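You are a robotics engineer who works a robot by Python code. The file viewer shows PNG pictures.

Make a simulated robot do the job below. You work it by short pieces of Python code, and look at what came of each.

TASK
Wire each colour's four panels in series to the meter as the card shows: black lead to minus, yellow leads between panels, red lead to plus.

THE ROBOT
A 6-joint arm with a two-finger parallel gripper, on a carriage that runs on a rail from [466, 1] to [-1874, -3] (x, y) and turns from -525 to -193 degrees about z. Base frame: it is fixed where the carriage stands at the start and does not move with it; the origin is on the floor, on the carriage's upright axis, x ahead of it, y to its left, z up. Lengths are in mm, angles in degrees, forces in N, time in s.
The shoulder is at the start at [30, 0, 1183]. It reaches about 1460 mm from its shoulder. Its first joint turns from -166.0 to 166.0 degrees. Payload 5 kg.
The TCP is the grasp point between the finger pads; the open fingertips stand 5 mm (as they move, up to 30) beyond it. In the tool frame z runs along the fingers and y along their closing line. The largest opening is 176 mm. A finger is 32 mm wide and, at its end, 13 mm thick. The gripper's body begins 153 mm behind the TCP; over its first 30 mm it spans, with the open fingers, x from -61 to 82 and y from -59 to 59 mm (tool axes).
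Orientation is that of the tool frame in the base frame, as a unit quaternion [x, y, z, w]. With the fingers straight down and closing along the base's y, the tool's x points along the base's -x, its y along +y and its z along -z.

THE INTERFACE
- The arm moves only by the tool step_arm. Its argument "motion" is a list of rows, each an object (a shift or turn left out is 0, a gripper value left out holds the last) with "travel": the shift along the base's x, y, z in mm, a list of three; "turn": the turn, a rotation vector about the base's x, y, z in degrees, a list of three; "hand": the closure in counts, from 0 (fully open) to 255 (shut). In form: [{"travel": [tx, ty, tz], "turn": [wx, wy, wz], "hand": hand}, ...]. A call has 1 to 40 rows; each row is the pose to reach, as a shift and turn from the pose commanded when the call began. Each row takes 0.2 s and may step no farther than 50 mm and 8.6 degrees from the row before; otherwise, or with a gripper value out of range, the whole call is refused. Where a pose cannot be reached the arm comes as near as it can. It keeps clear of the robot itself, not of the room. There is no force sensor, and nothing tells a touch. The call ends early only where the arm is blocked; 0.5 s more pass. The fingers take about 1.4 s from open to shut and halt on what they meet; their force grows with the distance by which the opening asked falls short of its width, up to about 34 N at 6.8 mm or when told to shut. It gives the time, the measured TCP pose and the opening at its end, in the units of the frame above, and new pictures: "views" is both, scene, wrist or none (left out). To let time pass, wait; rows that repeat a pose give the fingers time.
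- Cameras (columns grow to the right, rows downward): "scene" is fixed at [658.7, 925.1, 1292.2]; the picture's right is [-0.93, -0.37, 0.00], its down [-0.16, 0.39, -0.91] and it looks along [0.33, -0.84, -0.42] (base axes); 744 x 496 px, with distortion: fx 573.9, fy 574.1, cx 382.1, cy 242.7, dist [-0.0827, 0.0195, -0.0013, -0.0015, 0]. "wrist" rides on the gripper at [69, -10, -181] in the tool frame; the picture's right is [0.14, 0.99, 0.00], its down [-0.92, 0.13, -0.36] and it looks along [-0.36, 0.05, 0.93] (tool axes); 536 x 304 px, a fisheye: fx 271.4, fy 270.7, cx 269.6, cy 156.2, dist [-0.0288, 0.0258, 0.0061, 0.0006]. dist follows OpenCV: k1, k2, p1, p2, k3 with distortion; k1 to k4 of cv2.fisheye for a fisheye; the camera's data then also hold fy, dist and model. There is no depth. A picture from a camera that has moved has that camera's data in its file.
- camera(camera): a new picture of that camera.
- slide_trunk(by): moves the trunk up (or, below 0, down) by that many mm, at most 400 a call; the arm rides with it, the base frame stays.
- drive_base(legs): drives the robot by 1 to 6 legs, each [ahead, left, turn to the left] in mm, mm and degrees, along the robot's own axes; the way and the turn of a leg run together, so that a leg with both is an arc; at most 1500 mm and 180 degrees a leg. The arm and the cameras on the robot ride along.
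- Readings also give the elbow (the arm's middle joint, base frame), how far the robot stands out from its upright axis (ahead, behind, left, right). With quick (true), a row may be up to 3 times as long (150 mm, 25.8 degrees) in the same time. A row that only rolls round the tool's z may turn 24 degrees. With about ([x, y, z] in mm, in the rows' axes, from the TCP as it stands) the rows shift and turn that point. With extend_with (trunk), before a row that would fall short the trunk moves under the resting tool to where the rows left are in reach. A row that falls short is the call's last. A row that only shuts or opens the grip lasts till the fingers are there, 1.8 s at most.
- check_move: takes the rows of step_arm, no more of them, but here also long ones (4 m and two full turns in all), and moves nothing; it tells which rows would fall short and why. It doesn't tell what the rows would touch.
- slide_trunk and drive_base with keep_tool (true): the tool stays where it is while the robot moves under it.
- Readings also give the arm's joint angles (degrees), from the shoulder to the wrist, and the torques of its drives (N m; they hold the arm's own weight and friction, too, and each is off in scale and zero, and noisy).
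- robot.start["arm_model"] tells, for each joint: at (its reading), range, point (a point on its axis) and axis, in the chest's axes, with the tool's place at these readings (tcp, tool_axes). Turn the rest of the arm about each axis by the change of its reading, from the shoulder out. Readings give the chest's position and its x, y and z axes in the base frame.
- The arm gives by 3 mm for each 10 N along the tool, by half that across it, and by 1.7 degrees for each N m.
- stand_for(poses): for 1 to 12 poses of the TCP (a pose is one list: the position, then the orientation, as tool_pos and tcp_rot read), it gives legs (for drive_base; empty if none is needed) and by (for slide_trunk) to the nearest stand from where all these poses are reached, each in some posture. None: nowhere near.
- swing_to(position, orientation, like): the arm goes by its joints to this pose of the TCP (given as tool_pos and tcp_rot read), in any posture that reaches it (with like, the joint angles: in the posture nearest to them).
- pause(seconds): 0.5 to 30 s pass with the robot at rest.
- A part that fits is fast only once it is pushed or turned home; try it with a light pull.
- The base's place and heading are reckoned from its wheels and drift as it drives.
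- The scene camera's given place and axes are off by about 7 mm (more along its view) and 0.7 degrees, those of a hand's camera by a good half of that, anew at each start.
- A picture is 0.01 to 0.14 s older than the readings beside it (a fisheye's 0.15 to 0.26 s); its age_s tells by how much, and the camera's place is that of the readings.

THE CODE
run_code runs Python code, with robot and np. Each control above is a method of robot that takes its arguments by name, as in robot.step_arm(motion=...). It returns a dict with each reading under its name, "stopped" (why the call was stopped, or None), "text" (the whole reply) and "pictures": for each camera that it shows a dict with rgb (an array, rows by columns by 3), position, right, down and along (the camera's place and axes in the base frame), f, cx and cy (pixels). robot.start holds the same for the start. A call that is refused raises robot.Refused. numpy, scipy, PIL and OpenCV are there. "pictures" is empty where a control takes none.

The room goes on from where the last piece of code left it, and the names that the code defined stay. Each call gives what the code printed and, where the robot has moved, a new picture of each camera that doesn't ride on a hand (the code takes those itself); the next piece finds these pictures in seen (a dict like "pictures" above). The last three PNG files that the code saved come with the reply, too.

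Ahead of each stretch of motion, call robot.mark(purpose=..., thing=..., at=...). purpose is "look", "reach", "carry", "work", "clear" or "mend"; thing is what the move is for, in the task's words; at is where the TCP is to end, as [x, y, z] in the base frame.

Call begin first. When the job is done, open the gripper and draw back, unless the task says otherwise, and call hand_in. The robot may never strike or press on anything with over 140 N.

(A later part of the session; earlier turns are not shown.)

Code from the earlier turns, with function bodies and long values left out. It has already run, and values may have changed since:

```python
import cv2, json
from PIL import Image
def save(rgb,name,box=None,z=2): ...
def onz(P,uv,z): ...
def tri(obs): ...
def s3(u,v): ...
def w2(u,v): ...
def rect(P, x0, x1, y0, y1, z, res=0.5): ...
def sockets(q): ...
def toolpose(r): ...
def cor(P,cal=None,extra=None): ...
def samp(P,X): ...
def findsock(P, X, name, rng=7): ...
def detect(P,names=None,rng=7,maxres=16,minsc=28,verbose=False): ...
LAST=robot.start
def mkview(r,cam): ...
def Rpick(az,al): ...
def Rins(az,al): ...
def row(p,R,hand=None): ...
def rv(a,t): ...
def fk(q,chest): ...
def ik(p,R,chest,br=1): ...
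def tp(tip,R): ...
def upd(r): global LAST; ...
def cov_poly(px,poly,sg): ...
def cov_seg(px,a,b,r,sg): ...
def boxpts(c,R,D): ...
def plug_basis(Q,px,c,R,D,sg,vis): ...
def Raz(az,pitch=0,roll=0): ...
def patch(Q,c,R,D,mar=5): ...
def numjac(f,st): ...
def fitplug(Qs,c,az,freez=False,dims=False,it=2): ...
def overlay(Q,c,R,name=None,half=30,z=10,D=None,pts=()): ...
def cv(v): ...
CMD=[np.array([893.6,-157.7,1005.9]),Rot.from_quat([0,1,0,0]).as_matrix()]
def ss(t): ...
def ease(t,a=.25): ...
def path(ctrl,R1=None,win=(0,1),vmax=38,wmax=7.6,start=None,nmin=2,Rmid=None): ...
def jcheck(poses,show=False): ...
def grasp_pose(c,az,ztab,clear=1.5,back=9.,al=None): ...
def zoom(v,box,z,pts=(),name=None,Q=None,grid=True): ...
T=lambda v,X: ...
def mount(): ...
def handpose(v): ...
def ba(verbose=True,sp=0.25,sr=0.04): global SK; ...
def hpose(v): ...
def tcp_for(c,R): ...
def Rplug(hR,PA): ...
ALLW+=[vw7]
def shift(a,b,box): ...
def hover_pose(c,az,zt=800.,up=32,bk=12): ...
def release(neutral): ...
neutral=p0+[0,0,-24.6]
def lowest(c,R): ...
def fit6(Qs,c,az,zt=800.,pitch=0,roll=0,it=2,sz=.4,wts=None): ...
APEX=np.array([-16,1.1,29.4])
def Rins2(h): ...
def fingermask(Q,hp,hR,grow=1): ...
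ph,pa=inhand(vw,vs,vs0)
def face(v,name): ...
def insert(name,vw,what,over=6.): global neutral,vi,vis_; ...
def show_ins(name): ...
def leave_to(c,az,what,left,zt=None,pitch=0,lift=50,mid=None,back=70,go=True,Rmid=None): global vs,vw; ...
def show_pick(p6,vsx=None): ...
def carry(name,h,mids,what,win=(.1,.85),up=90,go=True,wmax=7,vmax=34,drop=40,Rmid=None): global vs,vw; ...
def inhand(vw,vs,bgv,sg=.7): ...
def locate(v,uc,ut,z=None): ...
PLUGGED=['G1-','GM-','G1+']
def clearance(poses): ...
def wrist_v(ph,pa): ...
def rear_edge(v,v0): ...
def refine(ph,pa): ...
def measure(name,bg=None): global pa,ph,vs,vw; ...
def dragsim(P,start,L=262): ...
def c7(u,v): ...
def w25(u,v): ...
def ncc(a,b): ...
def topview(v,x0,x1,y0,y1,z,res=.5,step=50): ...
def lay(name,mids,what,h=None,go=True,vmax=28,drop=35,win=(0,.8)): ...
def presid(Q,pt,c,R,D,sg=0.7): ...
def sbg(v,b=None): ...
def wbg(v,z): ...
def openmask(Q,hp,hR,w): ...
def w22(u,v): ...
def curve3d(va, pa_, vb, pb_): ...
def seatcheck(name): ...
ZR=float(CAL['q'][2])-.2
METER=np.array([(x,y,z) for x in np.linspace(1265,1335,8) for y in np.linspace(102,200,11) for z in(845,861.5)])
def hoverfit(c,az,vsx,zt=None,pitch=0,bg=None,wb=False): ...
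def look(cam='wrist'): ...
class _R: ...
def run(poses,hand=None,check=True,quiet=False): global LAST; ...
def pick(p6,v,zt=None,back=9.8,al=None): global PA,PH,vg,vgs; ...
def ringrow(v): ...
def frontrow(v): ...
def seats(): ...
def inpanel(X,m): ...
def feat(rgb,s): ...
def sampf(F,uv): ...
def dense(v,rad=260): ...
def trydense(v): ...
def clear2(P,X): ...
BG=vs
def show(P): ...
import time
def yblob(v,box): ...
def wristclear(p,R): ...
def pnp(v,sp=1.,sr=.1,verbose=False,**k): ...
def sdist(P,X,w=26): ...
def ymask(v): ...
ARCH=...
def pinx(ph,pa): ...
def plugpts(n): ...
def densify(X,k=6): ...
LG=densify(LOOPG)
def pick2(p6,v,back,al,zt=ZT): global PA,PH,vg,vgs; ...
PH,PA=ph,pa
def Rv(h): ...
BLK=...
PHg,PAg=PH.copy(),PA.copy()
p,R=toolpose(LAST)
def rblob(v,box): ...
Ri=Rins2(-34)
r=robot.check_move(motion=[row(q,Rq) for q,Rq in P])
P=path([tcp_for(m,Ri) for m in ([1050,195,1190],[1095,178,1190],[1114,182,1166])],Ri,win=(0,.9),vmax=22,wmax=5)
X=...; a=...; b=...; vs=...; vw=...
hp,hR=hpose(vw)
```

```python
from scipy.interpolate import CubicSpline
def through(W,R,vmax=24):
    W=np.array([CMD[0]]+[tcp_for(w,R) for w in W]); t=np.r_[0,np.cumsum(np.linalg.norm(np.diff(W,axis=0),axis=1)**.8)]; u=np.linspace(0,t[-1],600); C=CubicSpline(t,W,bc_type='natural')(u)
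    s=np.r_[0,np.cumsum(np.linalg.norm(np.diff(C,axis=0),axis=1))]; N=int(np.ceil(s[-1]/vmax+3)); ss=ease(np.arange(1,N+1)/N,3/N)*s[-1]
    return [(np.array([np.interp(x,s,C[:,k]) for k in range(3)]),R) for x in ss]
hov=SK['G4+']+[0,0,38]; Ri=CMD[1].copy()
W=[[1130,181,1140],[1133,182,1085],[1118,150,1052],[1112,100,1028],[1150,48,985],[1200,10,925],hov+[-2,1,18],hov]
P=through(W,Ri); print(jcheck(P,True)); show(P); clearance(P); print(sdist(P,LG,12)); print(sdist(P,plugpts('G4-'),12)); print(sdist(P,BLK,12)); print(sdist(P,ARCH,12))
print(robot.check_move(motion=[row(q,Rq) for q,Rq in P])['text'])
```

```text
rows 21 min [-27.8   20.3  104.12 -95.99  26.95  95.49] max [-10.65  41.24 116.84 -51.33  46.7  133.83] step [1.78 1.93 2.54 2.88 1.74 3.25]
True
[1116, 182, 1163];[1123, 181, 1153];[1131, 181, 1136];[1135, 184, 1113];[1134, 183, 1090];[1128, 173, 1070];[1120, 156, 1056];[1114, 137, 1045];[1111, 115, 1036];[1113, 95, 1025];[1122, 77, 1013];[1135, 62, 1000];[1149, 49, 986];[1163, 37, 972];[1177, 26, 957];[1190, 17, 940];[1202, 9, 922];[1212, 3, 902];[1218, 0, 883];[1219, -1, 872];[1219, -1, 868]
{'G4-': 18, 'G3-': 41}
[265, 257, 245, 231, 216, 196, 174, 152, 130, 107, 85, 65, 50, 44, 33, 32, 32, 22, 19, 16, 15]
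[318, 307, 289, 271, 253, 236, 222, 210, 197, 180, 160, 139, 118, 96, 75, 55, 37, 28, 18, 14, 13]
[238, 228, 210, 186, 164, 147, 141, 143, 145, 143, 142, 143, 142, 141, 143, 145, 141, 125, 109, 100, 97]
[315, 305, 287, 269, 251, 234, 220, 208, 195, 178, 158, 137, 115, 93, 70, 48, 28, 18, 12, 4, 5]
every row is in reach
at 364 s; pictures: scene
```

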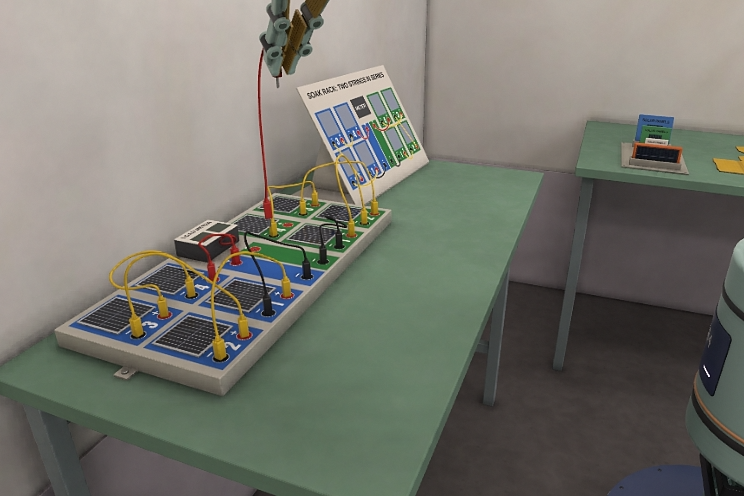

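```python
robot.mark(purpose='carry',thing='red lead plug to green panel 4 plus',at=P[-1][0].tolist()); run(P); look(); measure('G4+')
zoom(vs,(200,130,400,290),5,name='b.png'); print(PHg)
```

```text
t 368.9 pos [1194.0, 13.4, 891.4] err [-2.48  0.48  1.16] [-0.02  0.03  0.09] w 12.1 stop None
pnp 2 [-0.08 -0.98  1.18 -0.    0.01 -0.08] rms 0.05
dense [ 0.27 -1.22  1.41 -0.04 -0.1  -0.05] 11907
in-hand shift (h, axis, pitch) [-1.79  0.08 -0.25] rms 13.4 npx 38
rear edge 154.6 15 axis shift -0.14
tip-sock [-5.01  0.43  8.9 ] [-0.01 -0.   -1.  ] hand-cmd [-3.39 -0.5   0.35] ph [-4.58  1.1  33.22]
[-5.87  1.05 34.38]
at 369 s; pictures: scene, c.png, a.png, b.png
```

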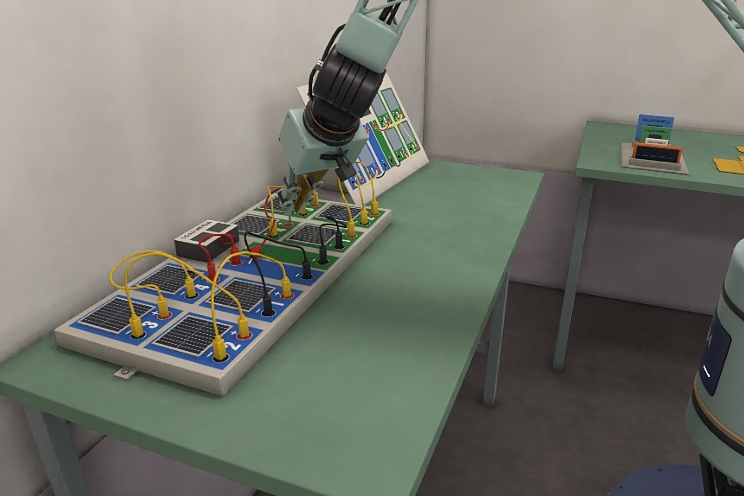

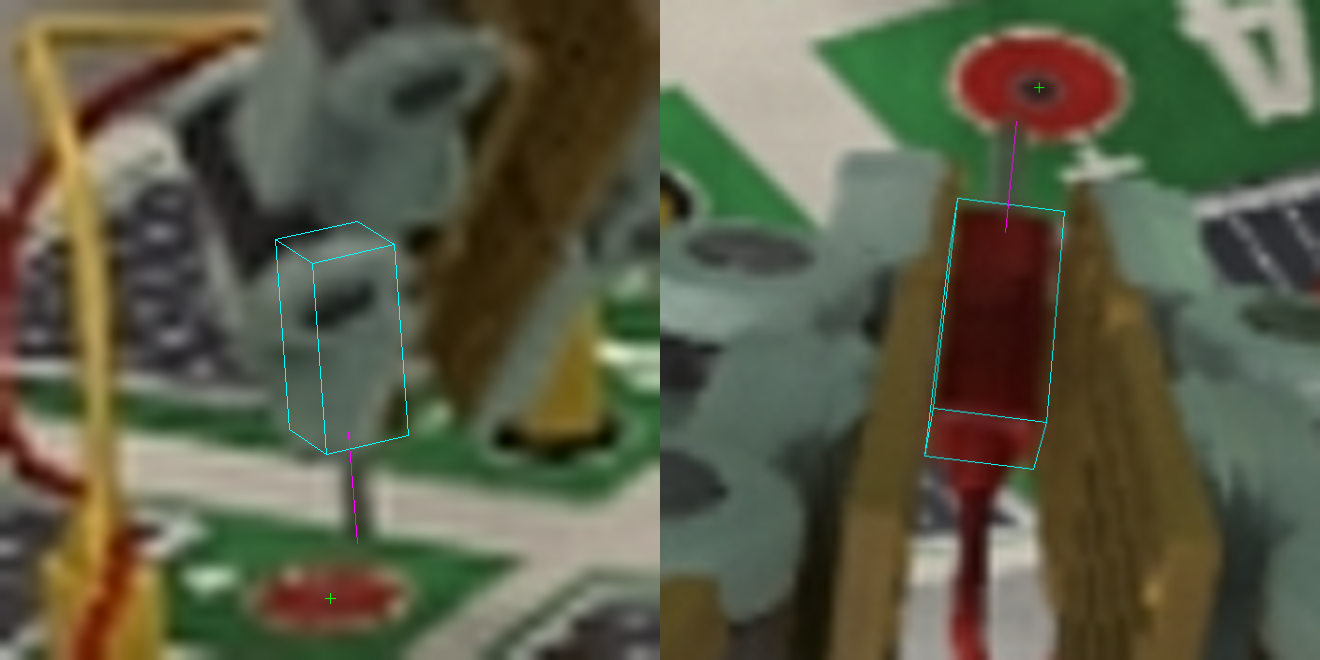

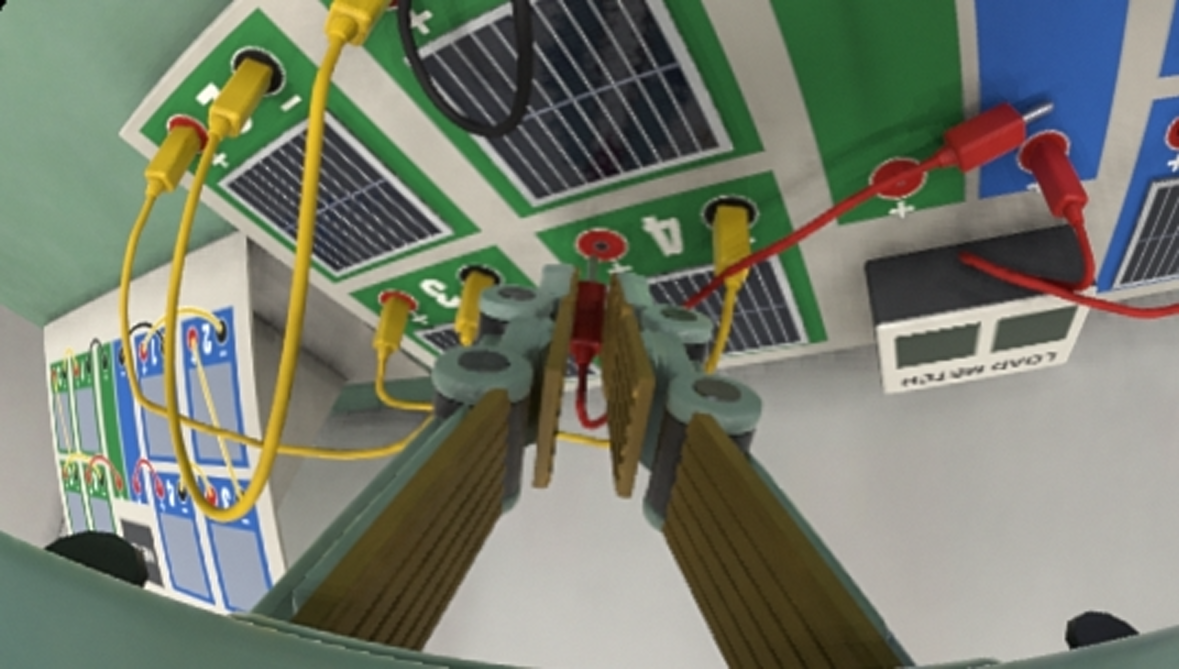

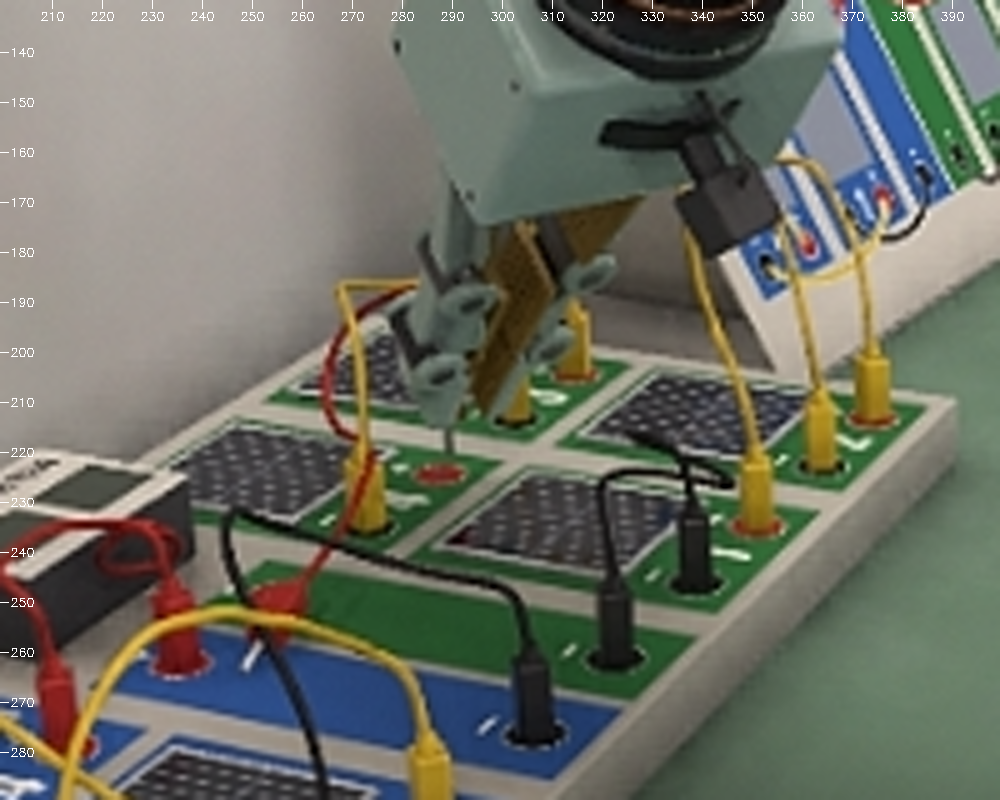

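```python
PA=PAg.copy(); PH,_=refine(PHg-np.array([-PA[2],0,PA[0]])*0.9,PA); PH[1]=.6; print(PH)
insert('G4+',vw,'red lead plug into green panel 4 plus'); PLUGGED.append('G4+'); show_ins('G4+'); seatcheck('G4+')
print(rear_edge(vi,155)[0]-ringrow(vi))
VY=look('scene'); save(vi['rgb'],'a.png',None,2.2); zoom(VY,(220,170,330,280),9,name='c.png')
```

```text
rear edge 154.6 15 axis shift 0.32
[-4.97  0.6  34.04]
corr [4.49 0.51] entered: give [0.77 0.48 2.13]
pressed: give [-0.03  1.05  5.33] dT2 12.7
pulled: give [ 1.6  -0.04 -2.47] rise 0.2 px [-0.19 -0.32] face [ 0.76 -0.22 -0.05] dT2 -8.3 t 371.7
gap under the plug 0.6 mm
31.69999999999996
at 372 s; pictures: scene, b.png, a.png, c.png
```

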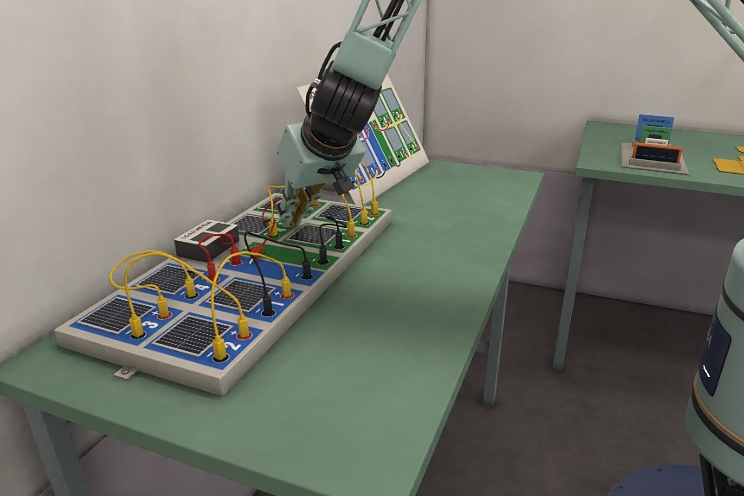

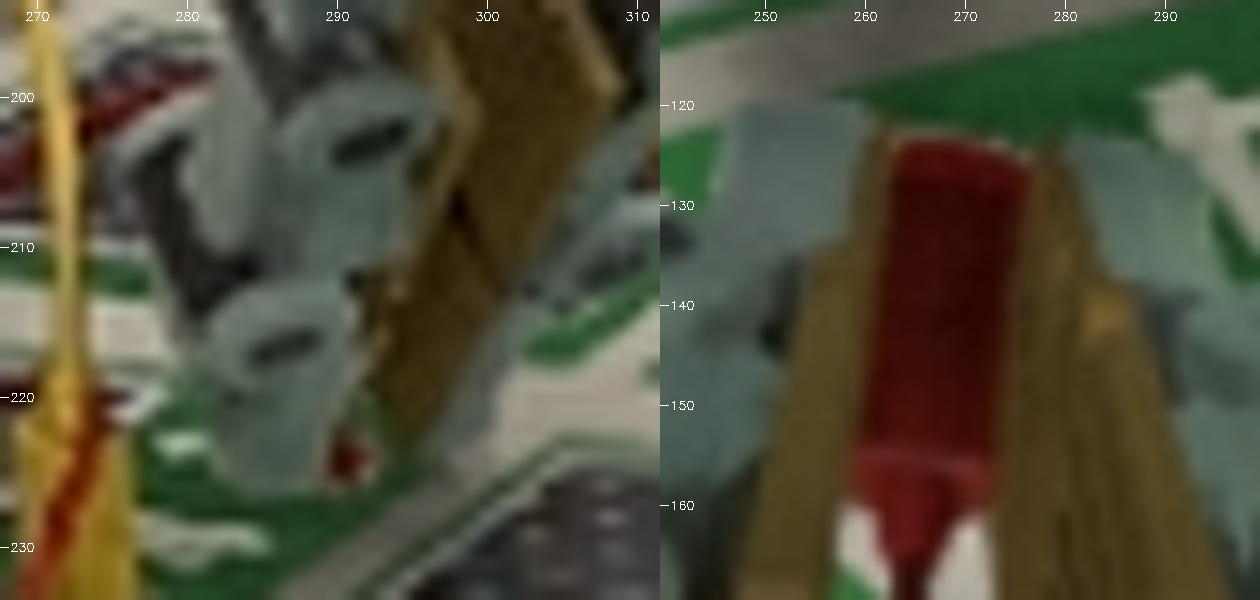

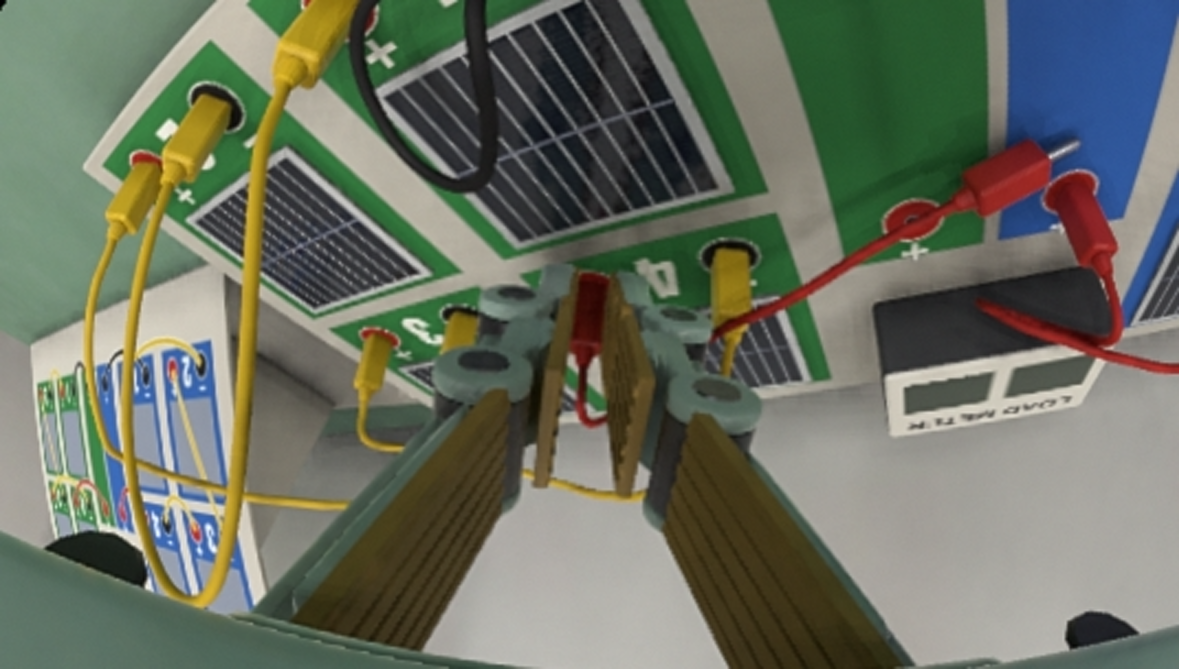

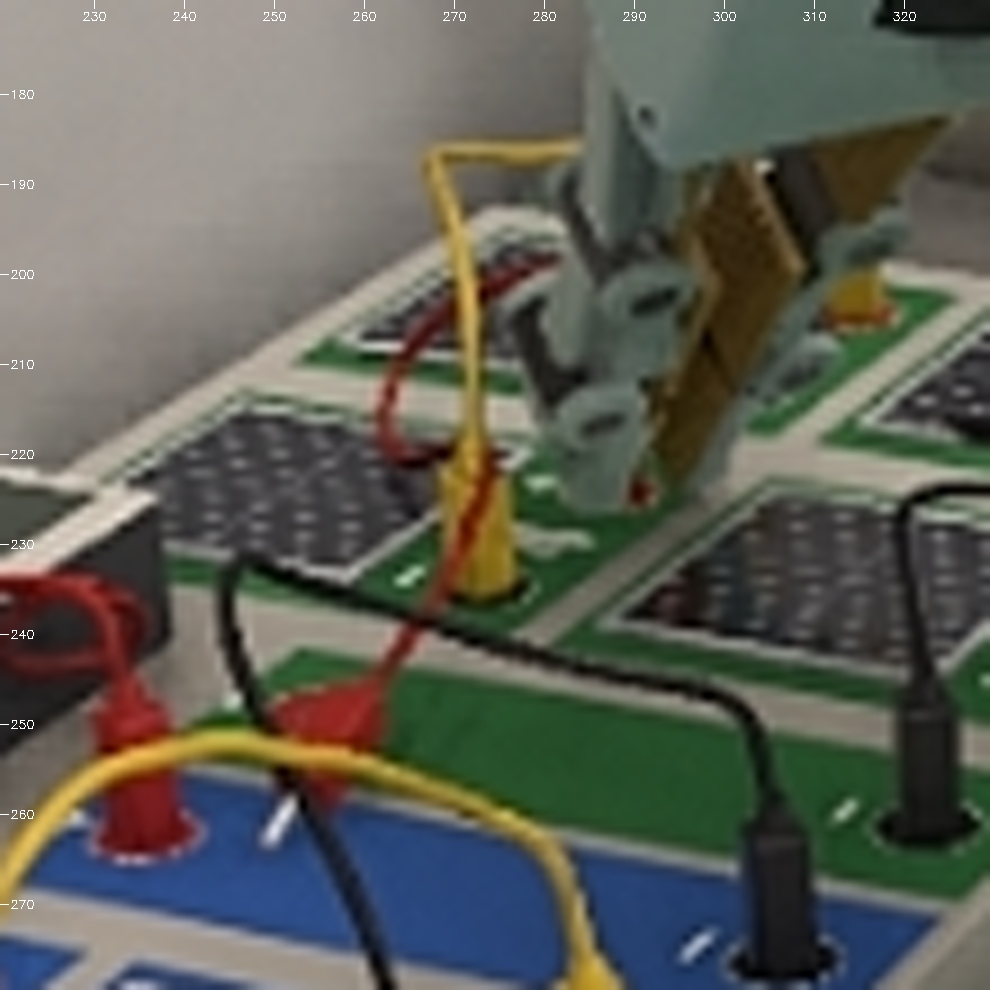

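```python
VS2=[look('scene') for _ in range(4)]; VY=dict(VS2[0]); VY['rgb']=np.mean([v['rgb'].astype(float) for v in VS2],0).astype(np.uint8)
tip=tri([(cv(vi),np.array([489.,65.5])),(cv(VY),np.array([249.5,263.]))]); boot=tri([(cv(vi),np.array([432.5,92.5])),(cv(VY),np.array([261.5,244.5]))]); print(tip,boot)
d=tip[0]-boot[0]; az0=np.degrees(np.arctan2(d[1],d[0])); p0=np.degrees(np.arcsin(-d[2]/np.linalg.norm(d))); print(az0,p0,np.linalg.norm(d))
p6,e=fit6([sbg(VY,BG),wbg(vi,ZR)],tip[0]-d/np.linalg.norm(d)*29.5,az0,zt=ZR,pitch=p0,it=3); print(p6,e)
Image.fromarray(np.hstack([overlay(cv(VY),p6[:3],Raz(*p6[3:]),half=22,z=14),overlay(cv(vi),p6[:3],Raz(*p6[3:]),half=44,z=7)])).save('c.png')
```

```text
(array([1192.85,  178.9 ,  832.62]), [array([-0.3, -1.3]), array([-0.3, -0.4])]) (array([1195.55,  131.92,  846.3 ]), [array([0.1, 0.4]), array([0.1, 0.1])])
93.29071157528956 16.213113065777456 49.008480469654856
[1195.94  151.97  839.22   93.34   15.8    -6.51] 11.996443190668323
at 372 s; pictures: c.png
```

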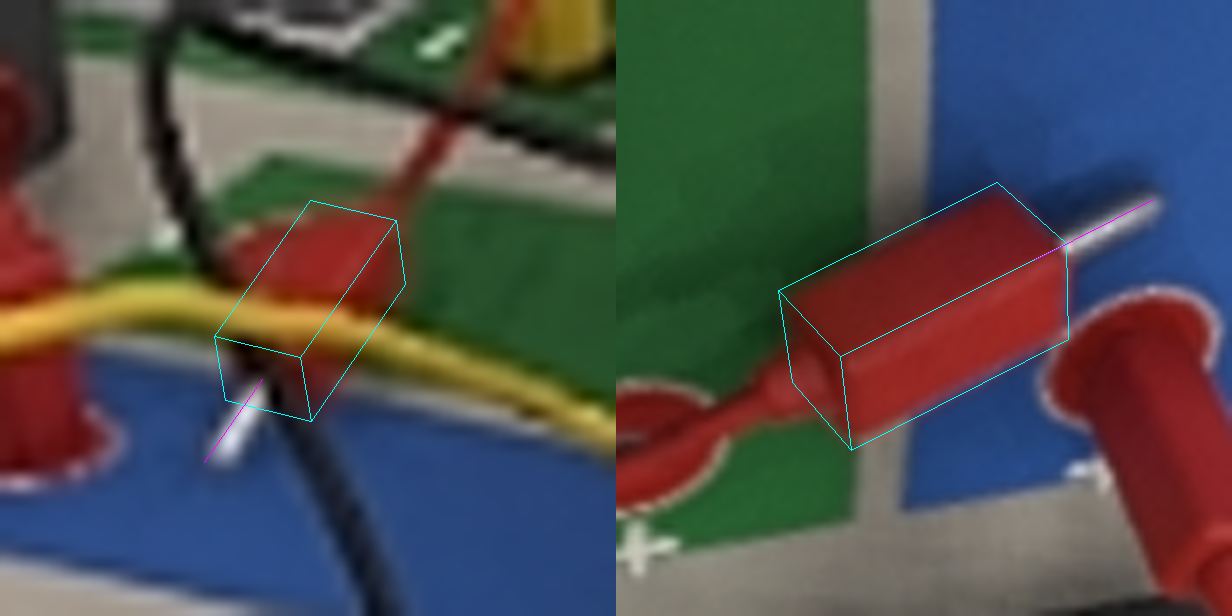

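```python
AL=50.; OPEN=220
cL=p6[:3].copy(); azL,pL=93.,15.5
def leave2(c,az,pitch,ctrl_mid,back,lift,Rmid=None,win=(.2,.92)):
    Ri=CMD[1].copy(); z=Ri[:,2]; R=Rpick(az,AL-pitch); Rp=Raz(az,pitch); g=c-Rp[:,0]*9.8-Rp[:,2]*4.8-R@APEX; pre=g+[0,0,30]-Raz(az)[:,0]*8
    return path([neutral-z*back+[0,0,3],neutral-z*(back+20)+[0,0,lift],np.array(ctrl_mid,float),pre+[0,-5,70],pre],R,win=win,start=(neutral,Ri),wmax=7,Rmid=Rmid),g
P,g=leave2(cL,azL,pL,[1175,90,990],60,40); print(jcheck(P,True))
print(';'.join(str((q+Rq@APEX).round().astype(int).tolist()) for q,Rq in P)); clearance(P)
AR=densify(ARCH)
print('loop',sdist(P,LG,24)); print('arch',sdist(P,AR,24)); print('blk',sdist(P,BLK,24)); print('BM+',sdist(P,plugpts('BM+'),24))
print('grasp',[sdist([(g,P[-1][1])],X,24) for X in (LG,AR,BLK,plugpts('BM+'),METER)])
print(robot.check_move(motion=[row(q,Rq) for q,Rq in P])['text'])
```

```text
rows 18 min [-12.64  35.75  83.31 -99.2   25.12  57.38] max [  3.99  49.91 112.13  41.18  60.38 137.3 ] step [ 1.42  2.8   2.94 18.15  4.02 14.48]
True
[1223, 0, 861];[1211, 9, 883];[1200, 22, 913];[1196, 30, 923];[1194, 36, 928];[1192, 42, 931];[1191, 49, 934];[1190, 56, 936];[1190, 64, 937];[1189, 72, 936];[1190, 81, 935];[1190, 90, 933];[1191, 98, 929];[1191, 107, 924];[1192, 115, 917];[1194, 126, 902];[1197, 132, 876];[1197, 133, 867]
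{'meter': 39, 'G1+': 64, 'BM+': 29, 'G4-': 6, 'G3-': 43, 'G4+': 1}
loop [9, 18, 30, 37, 42, 48, 54, 59, 63, 68, 73, 79, 84, 88, 89, 71, 55, 51]
arch [0, 12, 16, 27, 34, 40, 44, 49, 52, 55, 58, 61, 64, 67, 70, 64, 54, 50]
blk [81, 99, 118, 122, 124, 125, 127, 122, 118, 113, 106, 98, 90, 82, 74, 62, 52, 52]
BM+ [108, 113, 110, 108, 108, 108, 105, 100, 95, 90, 84, 78, 72, 66, 58, 42, 23, 22]
grasp [[43], [40], [51], [8], [29]]
every row is in reach
at 372 s; pictures: scene
```

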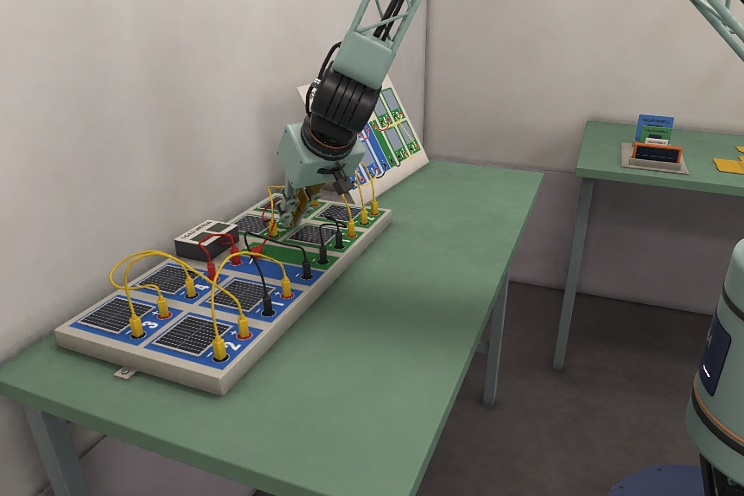

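```python
robot.mark(purpose='clear',thing='red lead plug in green panel 4 plus',at=(neutral-CMD[1][:,2]*50).tolist()); release(neutral)
robot.mark(purpose='reach',thing='other red plug, for the green meter plus',at=g.tolist())
run(P); look(); vw=look(); vs=look('scene'); ALLW.append(vw); pnp(vw,verbose=True)
p6=hoverfit(cL,azL,vs,zt=ZR,pitch=pL,bg=BG,wb=True); save(vw['rgb'],'a.png',None,2.2); zoom(vs,(200,130,400,290),5,name='c.png')
```

```text
t 376.8 pos [1193.9, 129.6, 901.9] err [-2.1  -0.15  1.4 ] [ 0.32 -0.03  0.13] w 24.0 stop None
dense [-0.12 -0.01 -0.17  0.05 -0.11 -0.04] 9840
[1194.86  151.7   839.14   94.05   16.09   -2.02] 11.0 hand-cmd [-2.7  -0.73  1.46]
at 377 s; pictures: scene, b.png, a.png, c.png
```

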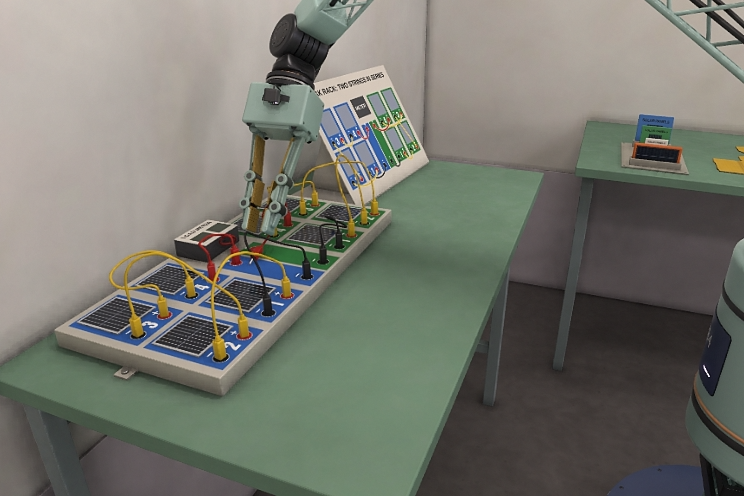

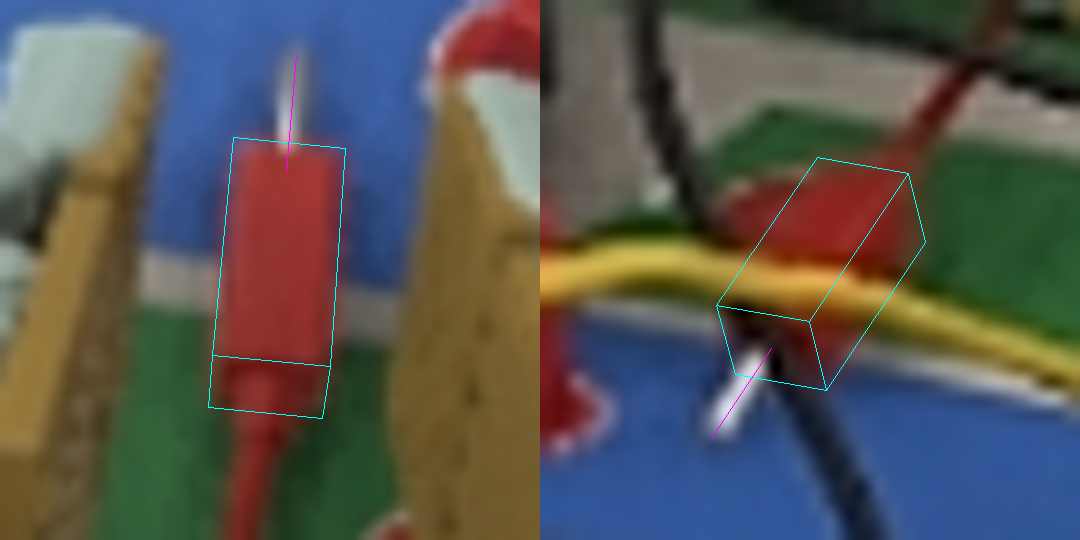

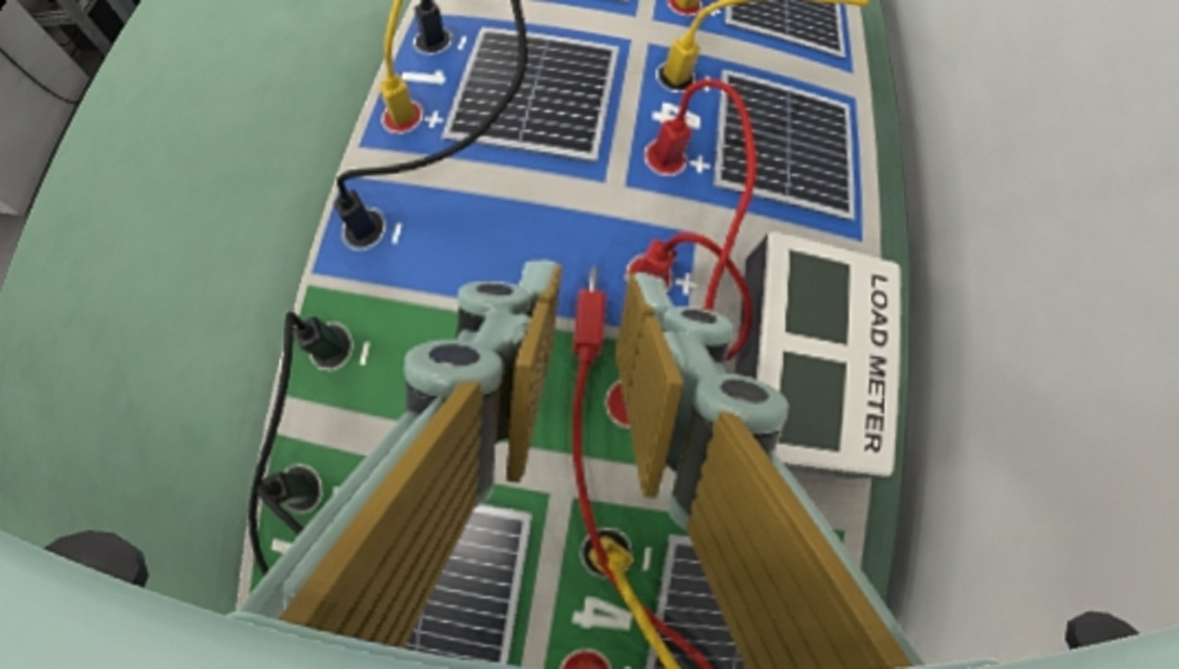

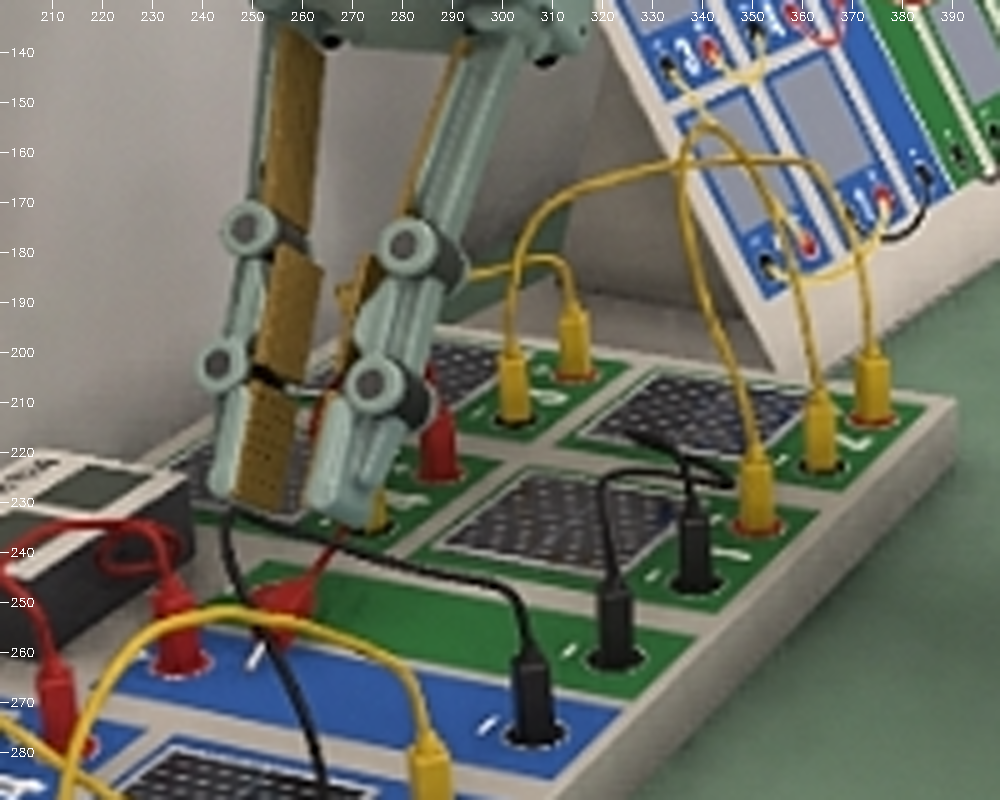

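```python
c=p6[:3].copy(); Rp=Raz(94,16); R=Rpick(94,34); ap=c-Rp[:,0]*9.8-Rp[:,2]*4.8
off=np.array([-2.4,-.4,1.0]); g=ap-R@APEX-off
run(path([g+[0,-2,14],g],R,vmax=16),quiet=True); run([(g,R)],255); look(); vg=look(); vgs=look('scene'); pnp(vg,verbose=True)
hp,hR=hpose(vg); print('hand-cmd',hp-g)
hp=(hp*2+g+off)/3; PH=(c-hp)@R; PA=Rp[:,0]@R; PA[1]=0; PA/=np.linalg.norm(PA); PH=PH+np.array([-PA[2],0,PA[0]])*0.1+PA*0.3; PH[1]=1.05; print(PH,PA)
hp,hR=hpose(vg); cc=hp+hR@PH; Rq=Rplug(hR,PA)
Image.fromarray(np.hstack([overlay(cv(vgs),cc,Rq,half=22,z=15),cv2.resize(overlay(cv(vg),cc,Rq,half=44,z=8),(660,660))])).save('c.png')
R1L=densify(np.array([(1219,182,865),(1228,184,878),(1248,175,872),(1256,150,860),(1250,130,860),(1240,150,872),(1245,200,893),(1240,245,900),(1220,249,880)],float))
for h in (-27,):
    P=carry('GM+',h,[[1192,130,925]],'x',go=False,up=65,win=(.12,.9),drop=30); print(); clearance(P)
    for n,X in (('loop',LG),('arch',AR),('blk',BLK),('BM+',plugpts('BM+')),('R1',R1L)): print(n,sdist(P,X,12))
    print(robot.check_move(motion=[row(q,Rq) for q,Rq in P])['text'])
```

```text
t 379.1 pos [1195.1, 137.5, 871.5] err [-2.04 -0.64  1.95] [0.16 0.34 0.17] w 12.0 stop None
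dense [-0.98  0.21  0.59 -0.03 -0.13 -0.01] 9878
hand-cmd [-3.13 -1.31  1.79]
[-5.73  1.05 34.87] [0.64 0.   0.77]
rows 17 min [-18.41  38.69  83.41 -93.44  23.85  56.2 ] max [  3.1   51.7  109.6   41.2   58.63 131.69] step [ 1.74  2.15  2.5  17.19  3.79 13.26]
[1197.  153.  846.];[1194.  153.  870.];[1192.  150.  882.];[1192.  148.  886.];[1191.  145.  890.];[1192.  142.  892.];[1193.  140.  894.];[1194.  137.  895.];[1196.  135.  896.];[1198.  132.  896.];[1201.  130.  895.];[1204.  128.  894.];[1207.  126.  893.];[1210.  125.  891.];[1214.  124.  888.];[1218.  122.  876.];[1219.  122.  868.];
{'meter': 24, 'BM+': 13, 'G4-': 42}
loop [48, 58, 74, 86, 98, 102, 104, 106, 108, 109, 110, 111, 112, 112, 112, 111, 111]
arch [45, 59, 71, 76, 79, 80, 80, 76, 72, 68, 65, 61, 58, 55, 53, 49, 47]
blk [54, 49, 47, 48, 50, 53, 56, 59, 64, 67, 67, 64, 60, 55, 48, 39, 34]
BM+ [9, 15, 19, 23, 26, 28, 30, 31, 31, 31, 31, 32, 32, 33, 30, 22, 21]
R1 [14, 23, 31, 34, 37, 39, 41, 43, 43, 43, 42, 40, 38, 35, 30, 20, 17]
every row is in reach
at 379 s; pictures: scene, c.png
```

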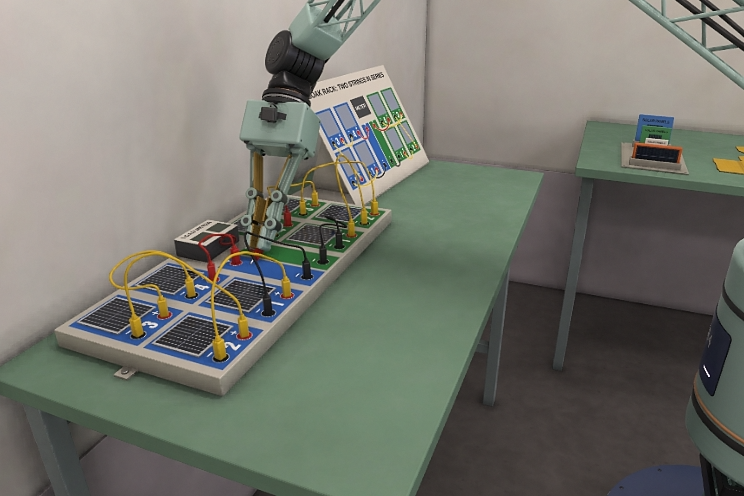

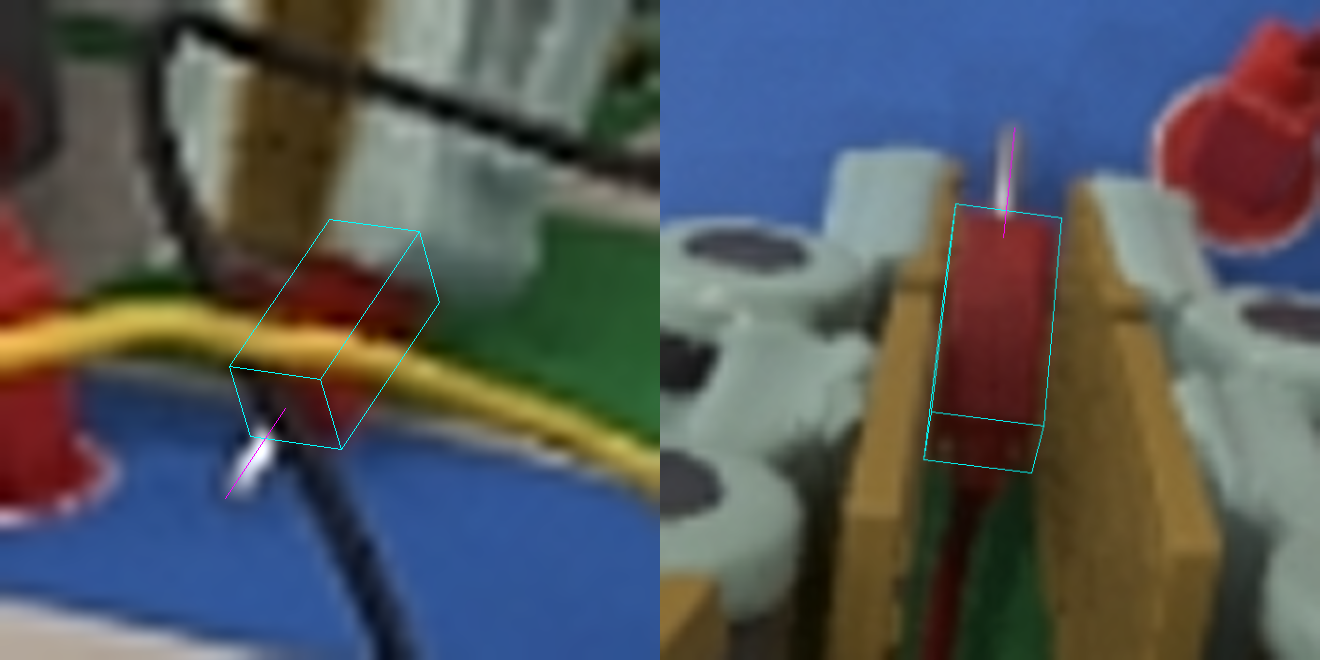

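```python
PHg,PAg=PH.copy(),PA.copy()
robot.mark(purpose='carry',thing='red lead plug to the green meter plus',at=P[-1][0].tolist()); run(P); look(); measure('GM+')
zoom(vs,(200,130,400,290),5,name='b.png'); print(PHg)
```

```text
t 382.9 pos [1192.9, 133.4, 892.0] err [-1.76  0.18  1.29] [-0.16  0.07 -0.28] w 12.0 stop None
pnp 1 [-0.37  0.36  0.07 -0.02 -0.02 -0.  ] rms 0.01
dense [-0.36  0.16 -1.37 -0.11 -0.1  -0.04] 16549
in-hand shift (h, axis, pitch) [-0.19  0.   -0.02] rms 7.1 npx 34
rear edge 155.2 15 axis shift -0.14
tip-sock [-3.59 -0.8  10.03] [-0. -0. -1.] hand-cmd [-3.29 -0.56  1.39] ph [-5.67  1.1  34.65]
[-5.73  1.05 34.87]
at 383 s; pictures: scene, c.png, a.png, b.png
```

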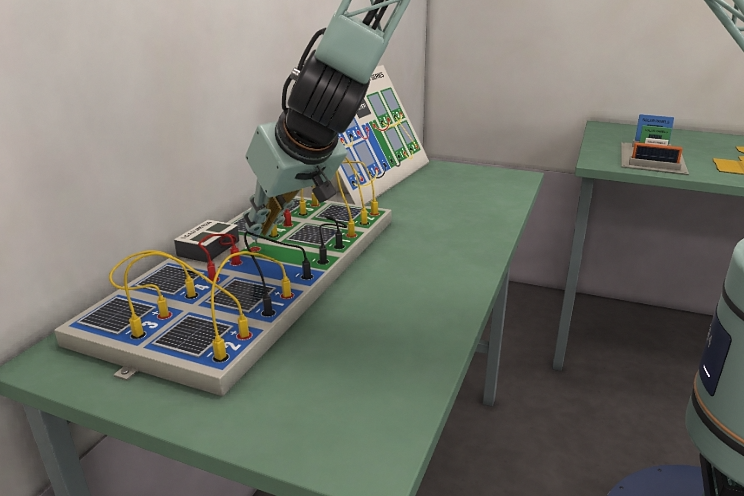

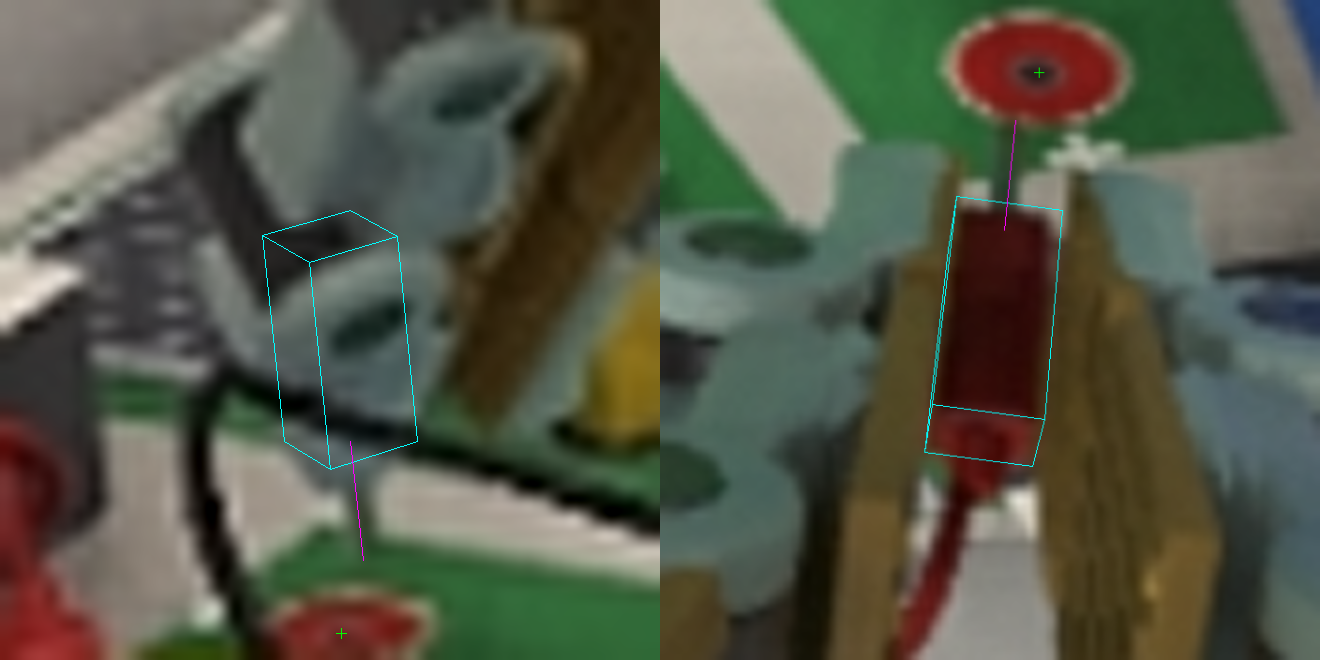

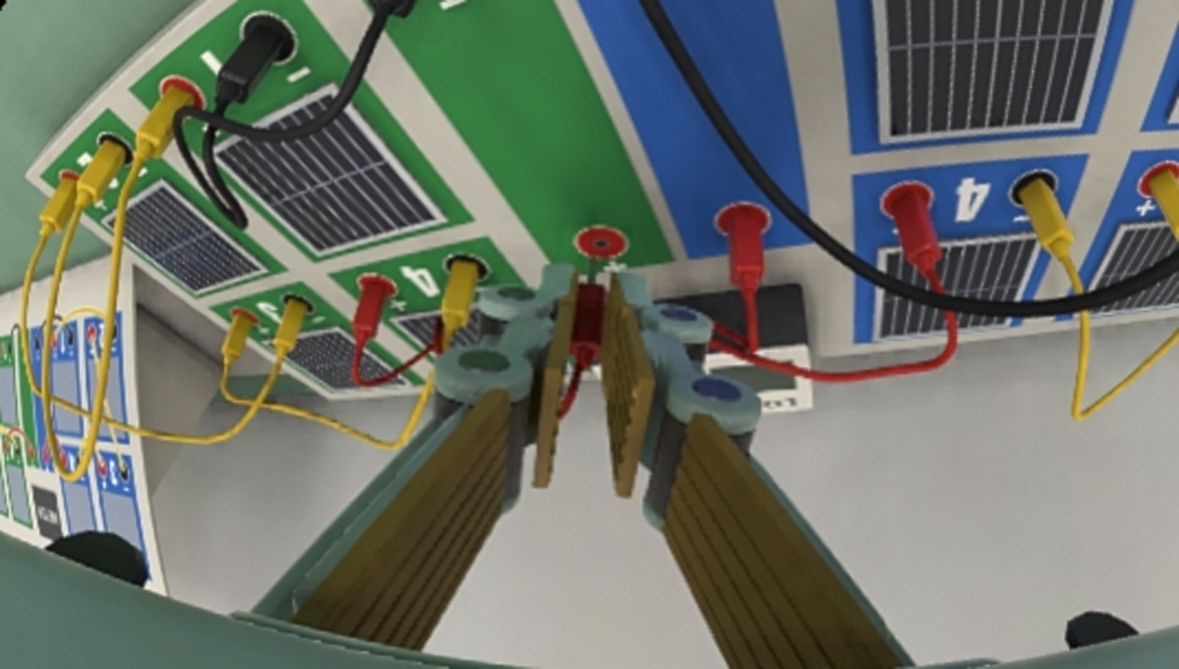

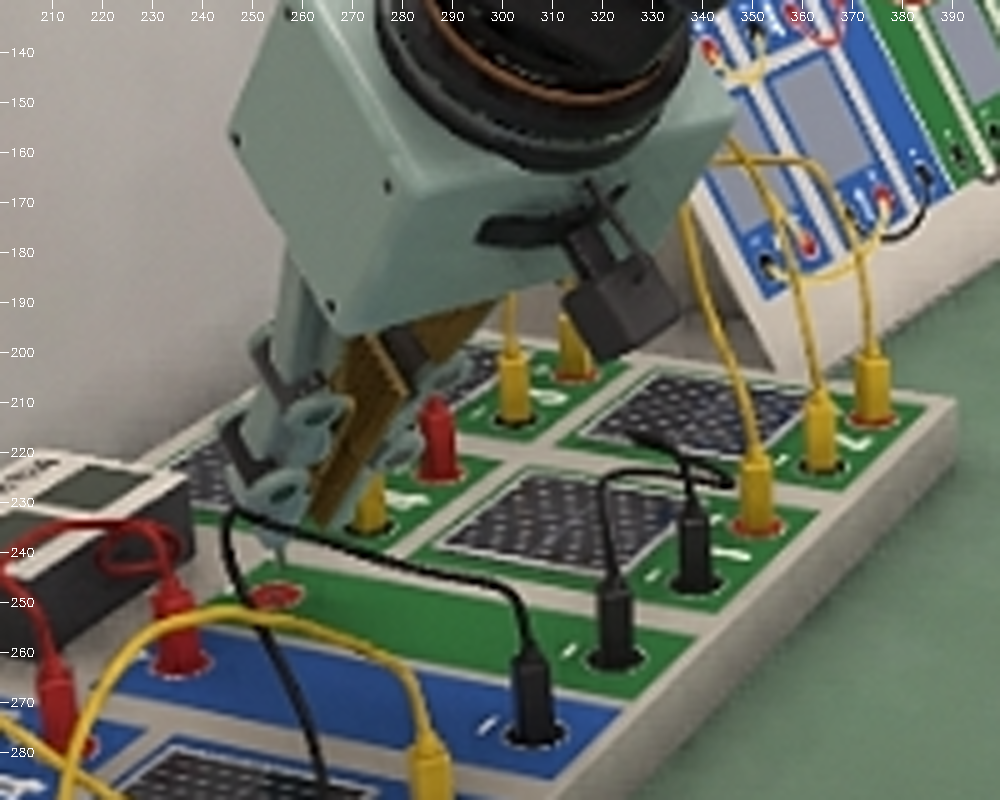

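```python
PH,PA=ph-np.array([-pa[2],0,pa[0]])*0.3,pa; PH[1]=.65
insert('GM+',vw,'red lead plug into the green meter plus'); PLUGGED.append('GM+'); show_ins('GM+'); seatcheck('GM+')
print(rear_edge(vi,155)[0]-ringrow(vi))
VY=look('scene'); save(vi['rgb'],'a.png',None,2.2); zoom(VY,(210,170,330,280),9,name='c.png')
```

```text
corr [4.05 1.05] entered: give [1.61 0.52 1.59]
pressed: give [-0.66  1.06  6.09] dT2 14.5
pulled: give [ 0.97  0.14 -1.61] rise 0.3 px [-0.24 -0.14] face [-0.12 -0.45  0.06] dT2 -1.2 t 385.6
gap under the plug 0.5 mm
31.34999999999998
at 386 s; pictures: scene, b.png, a.png, c.png
```

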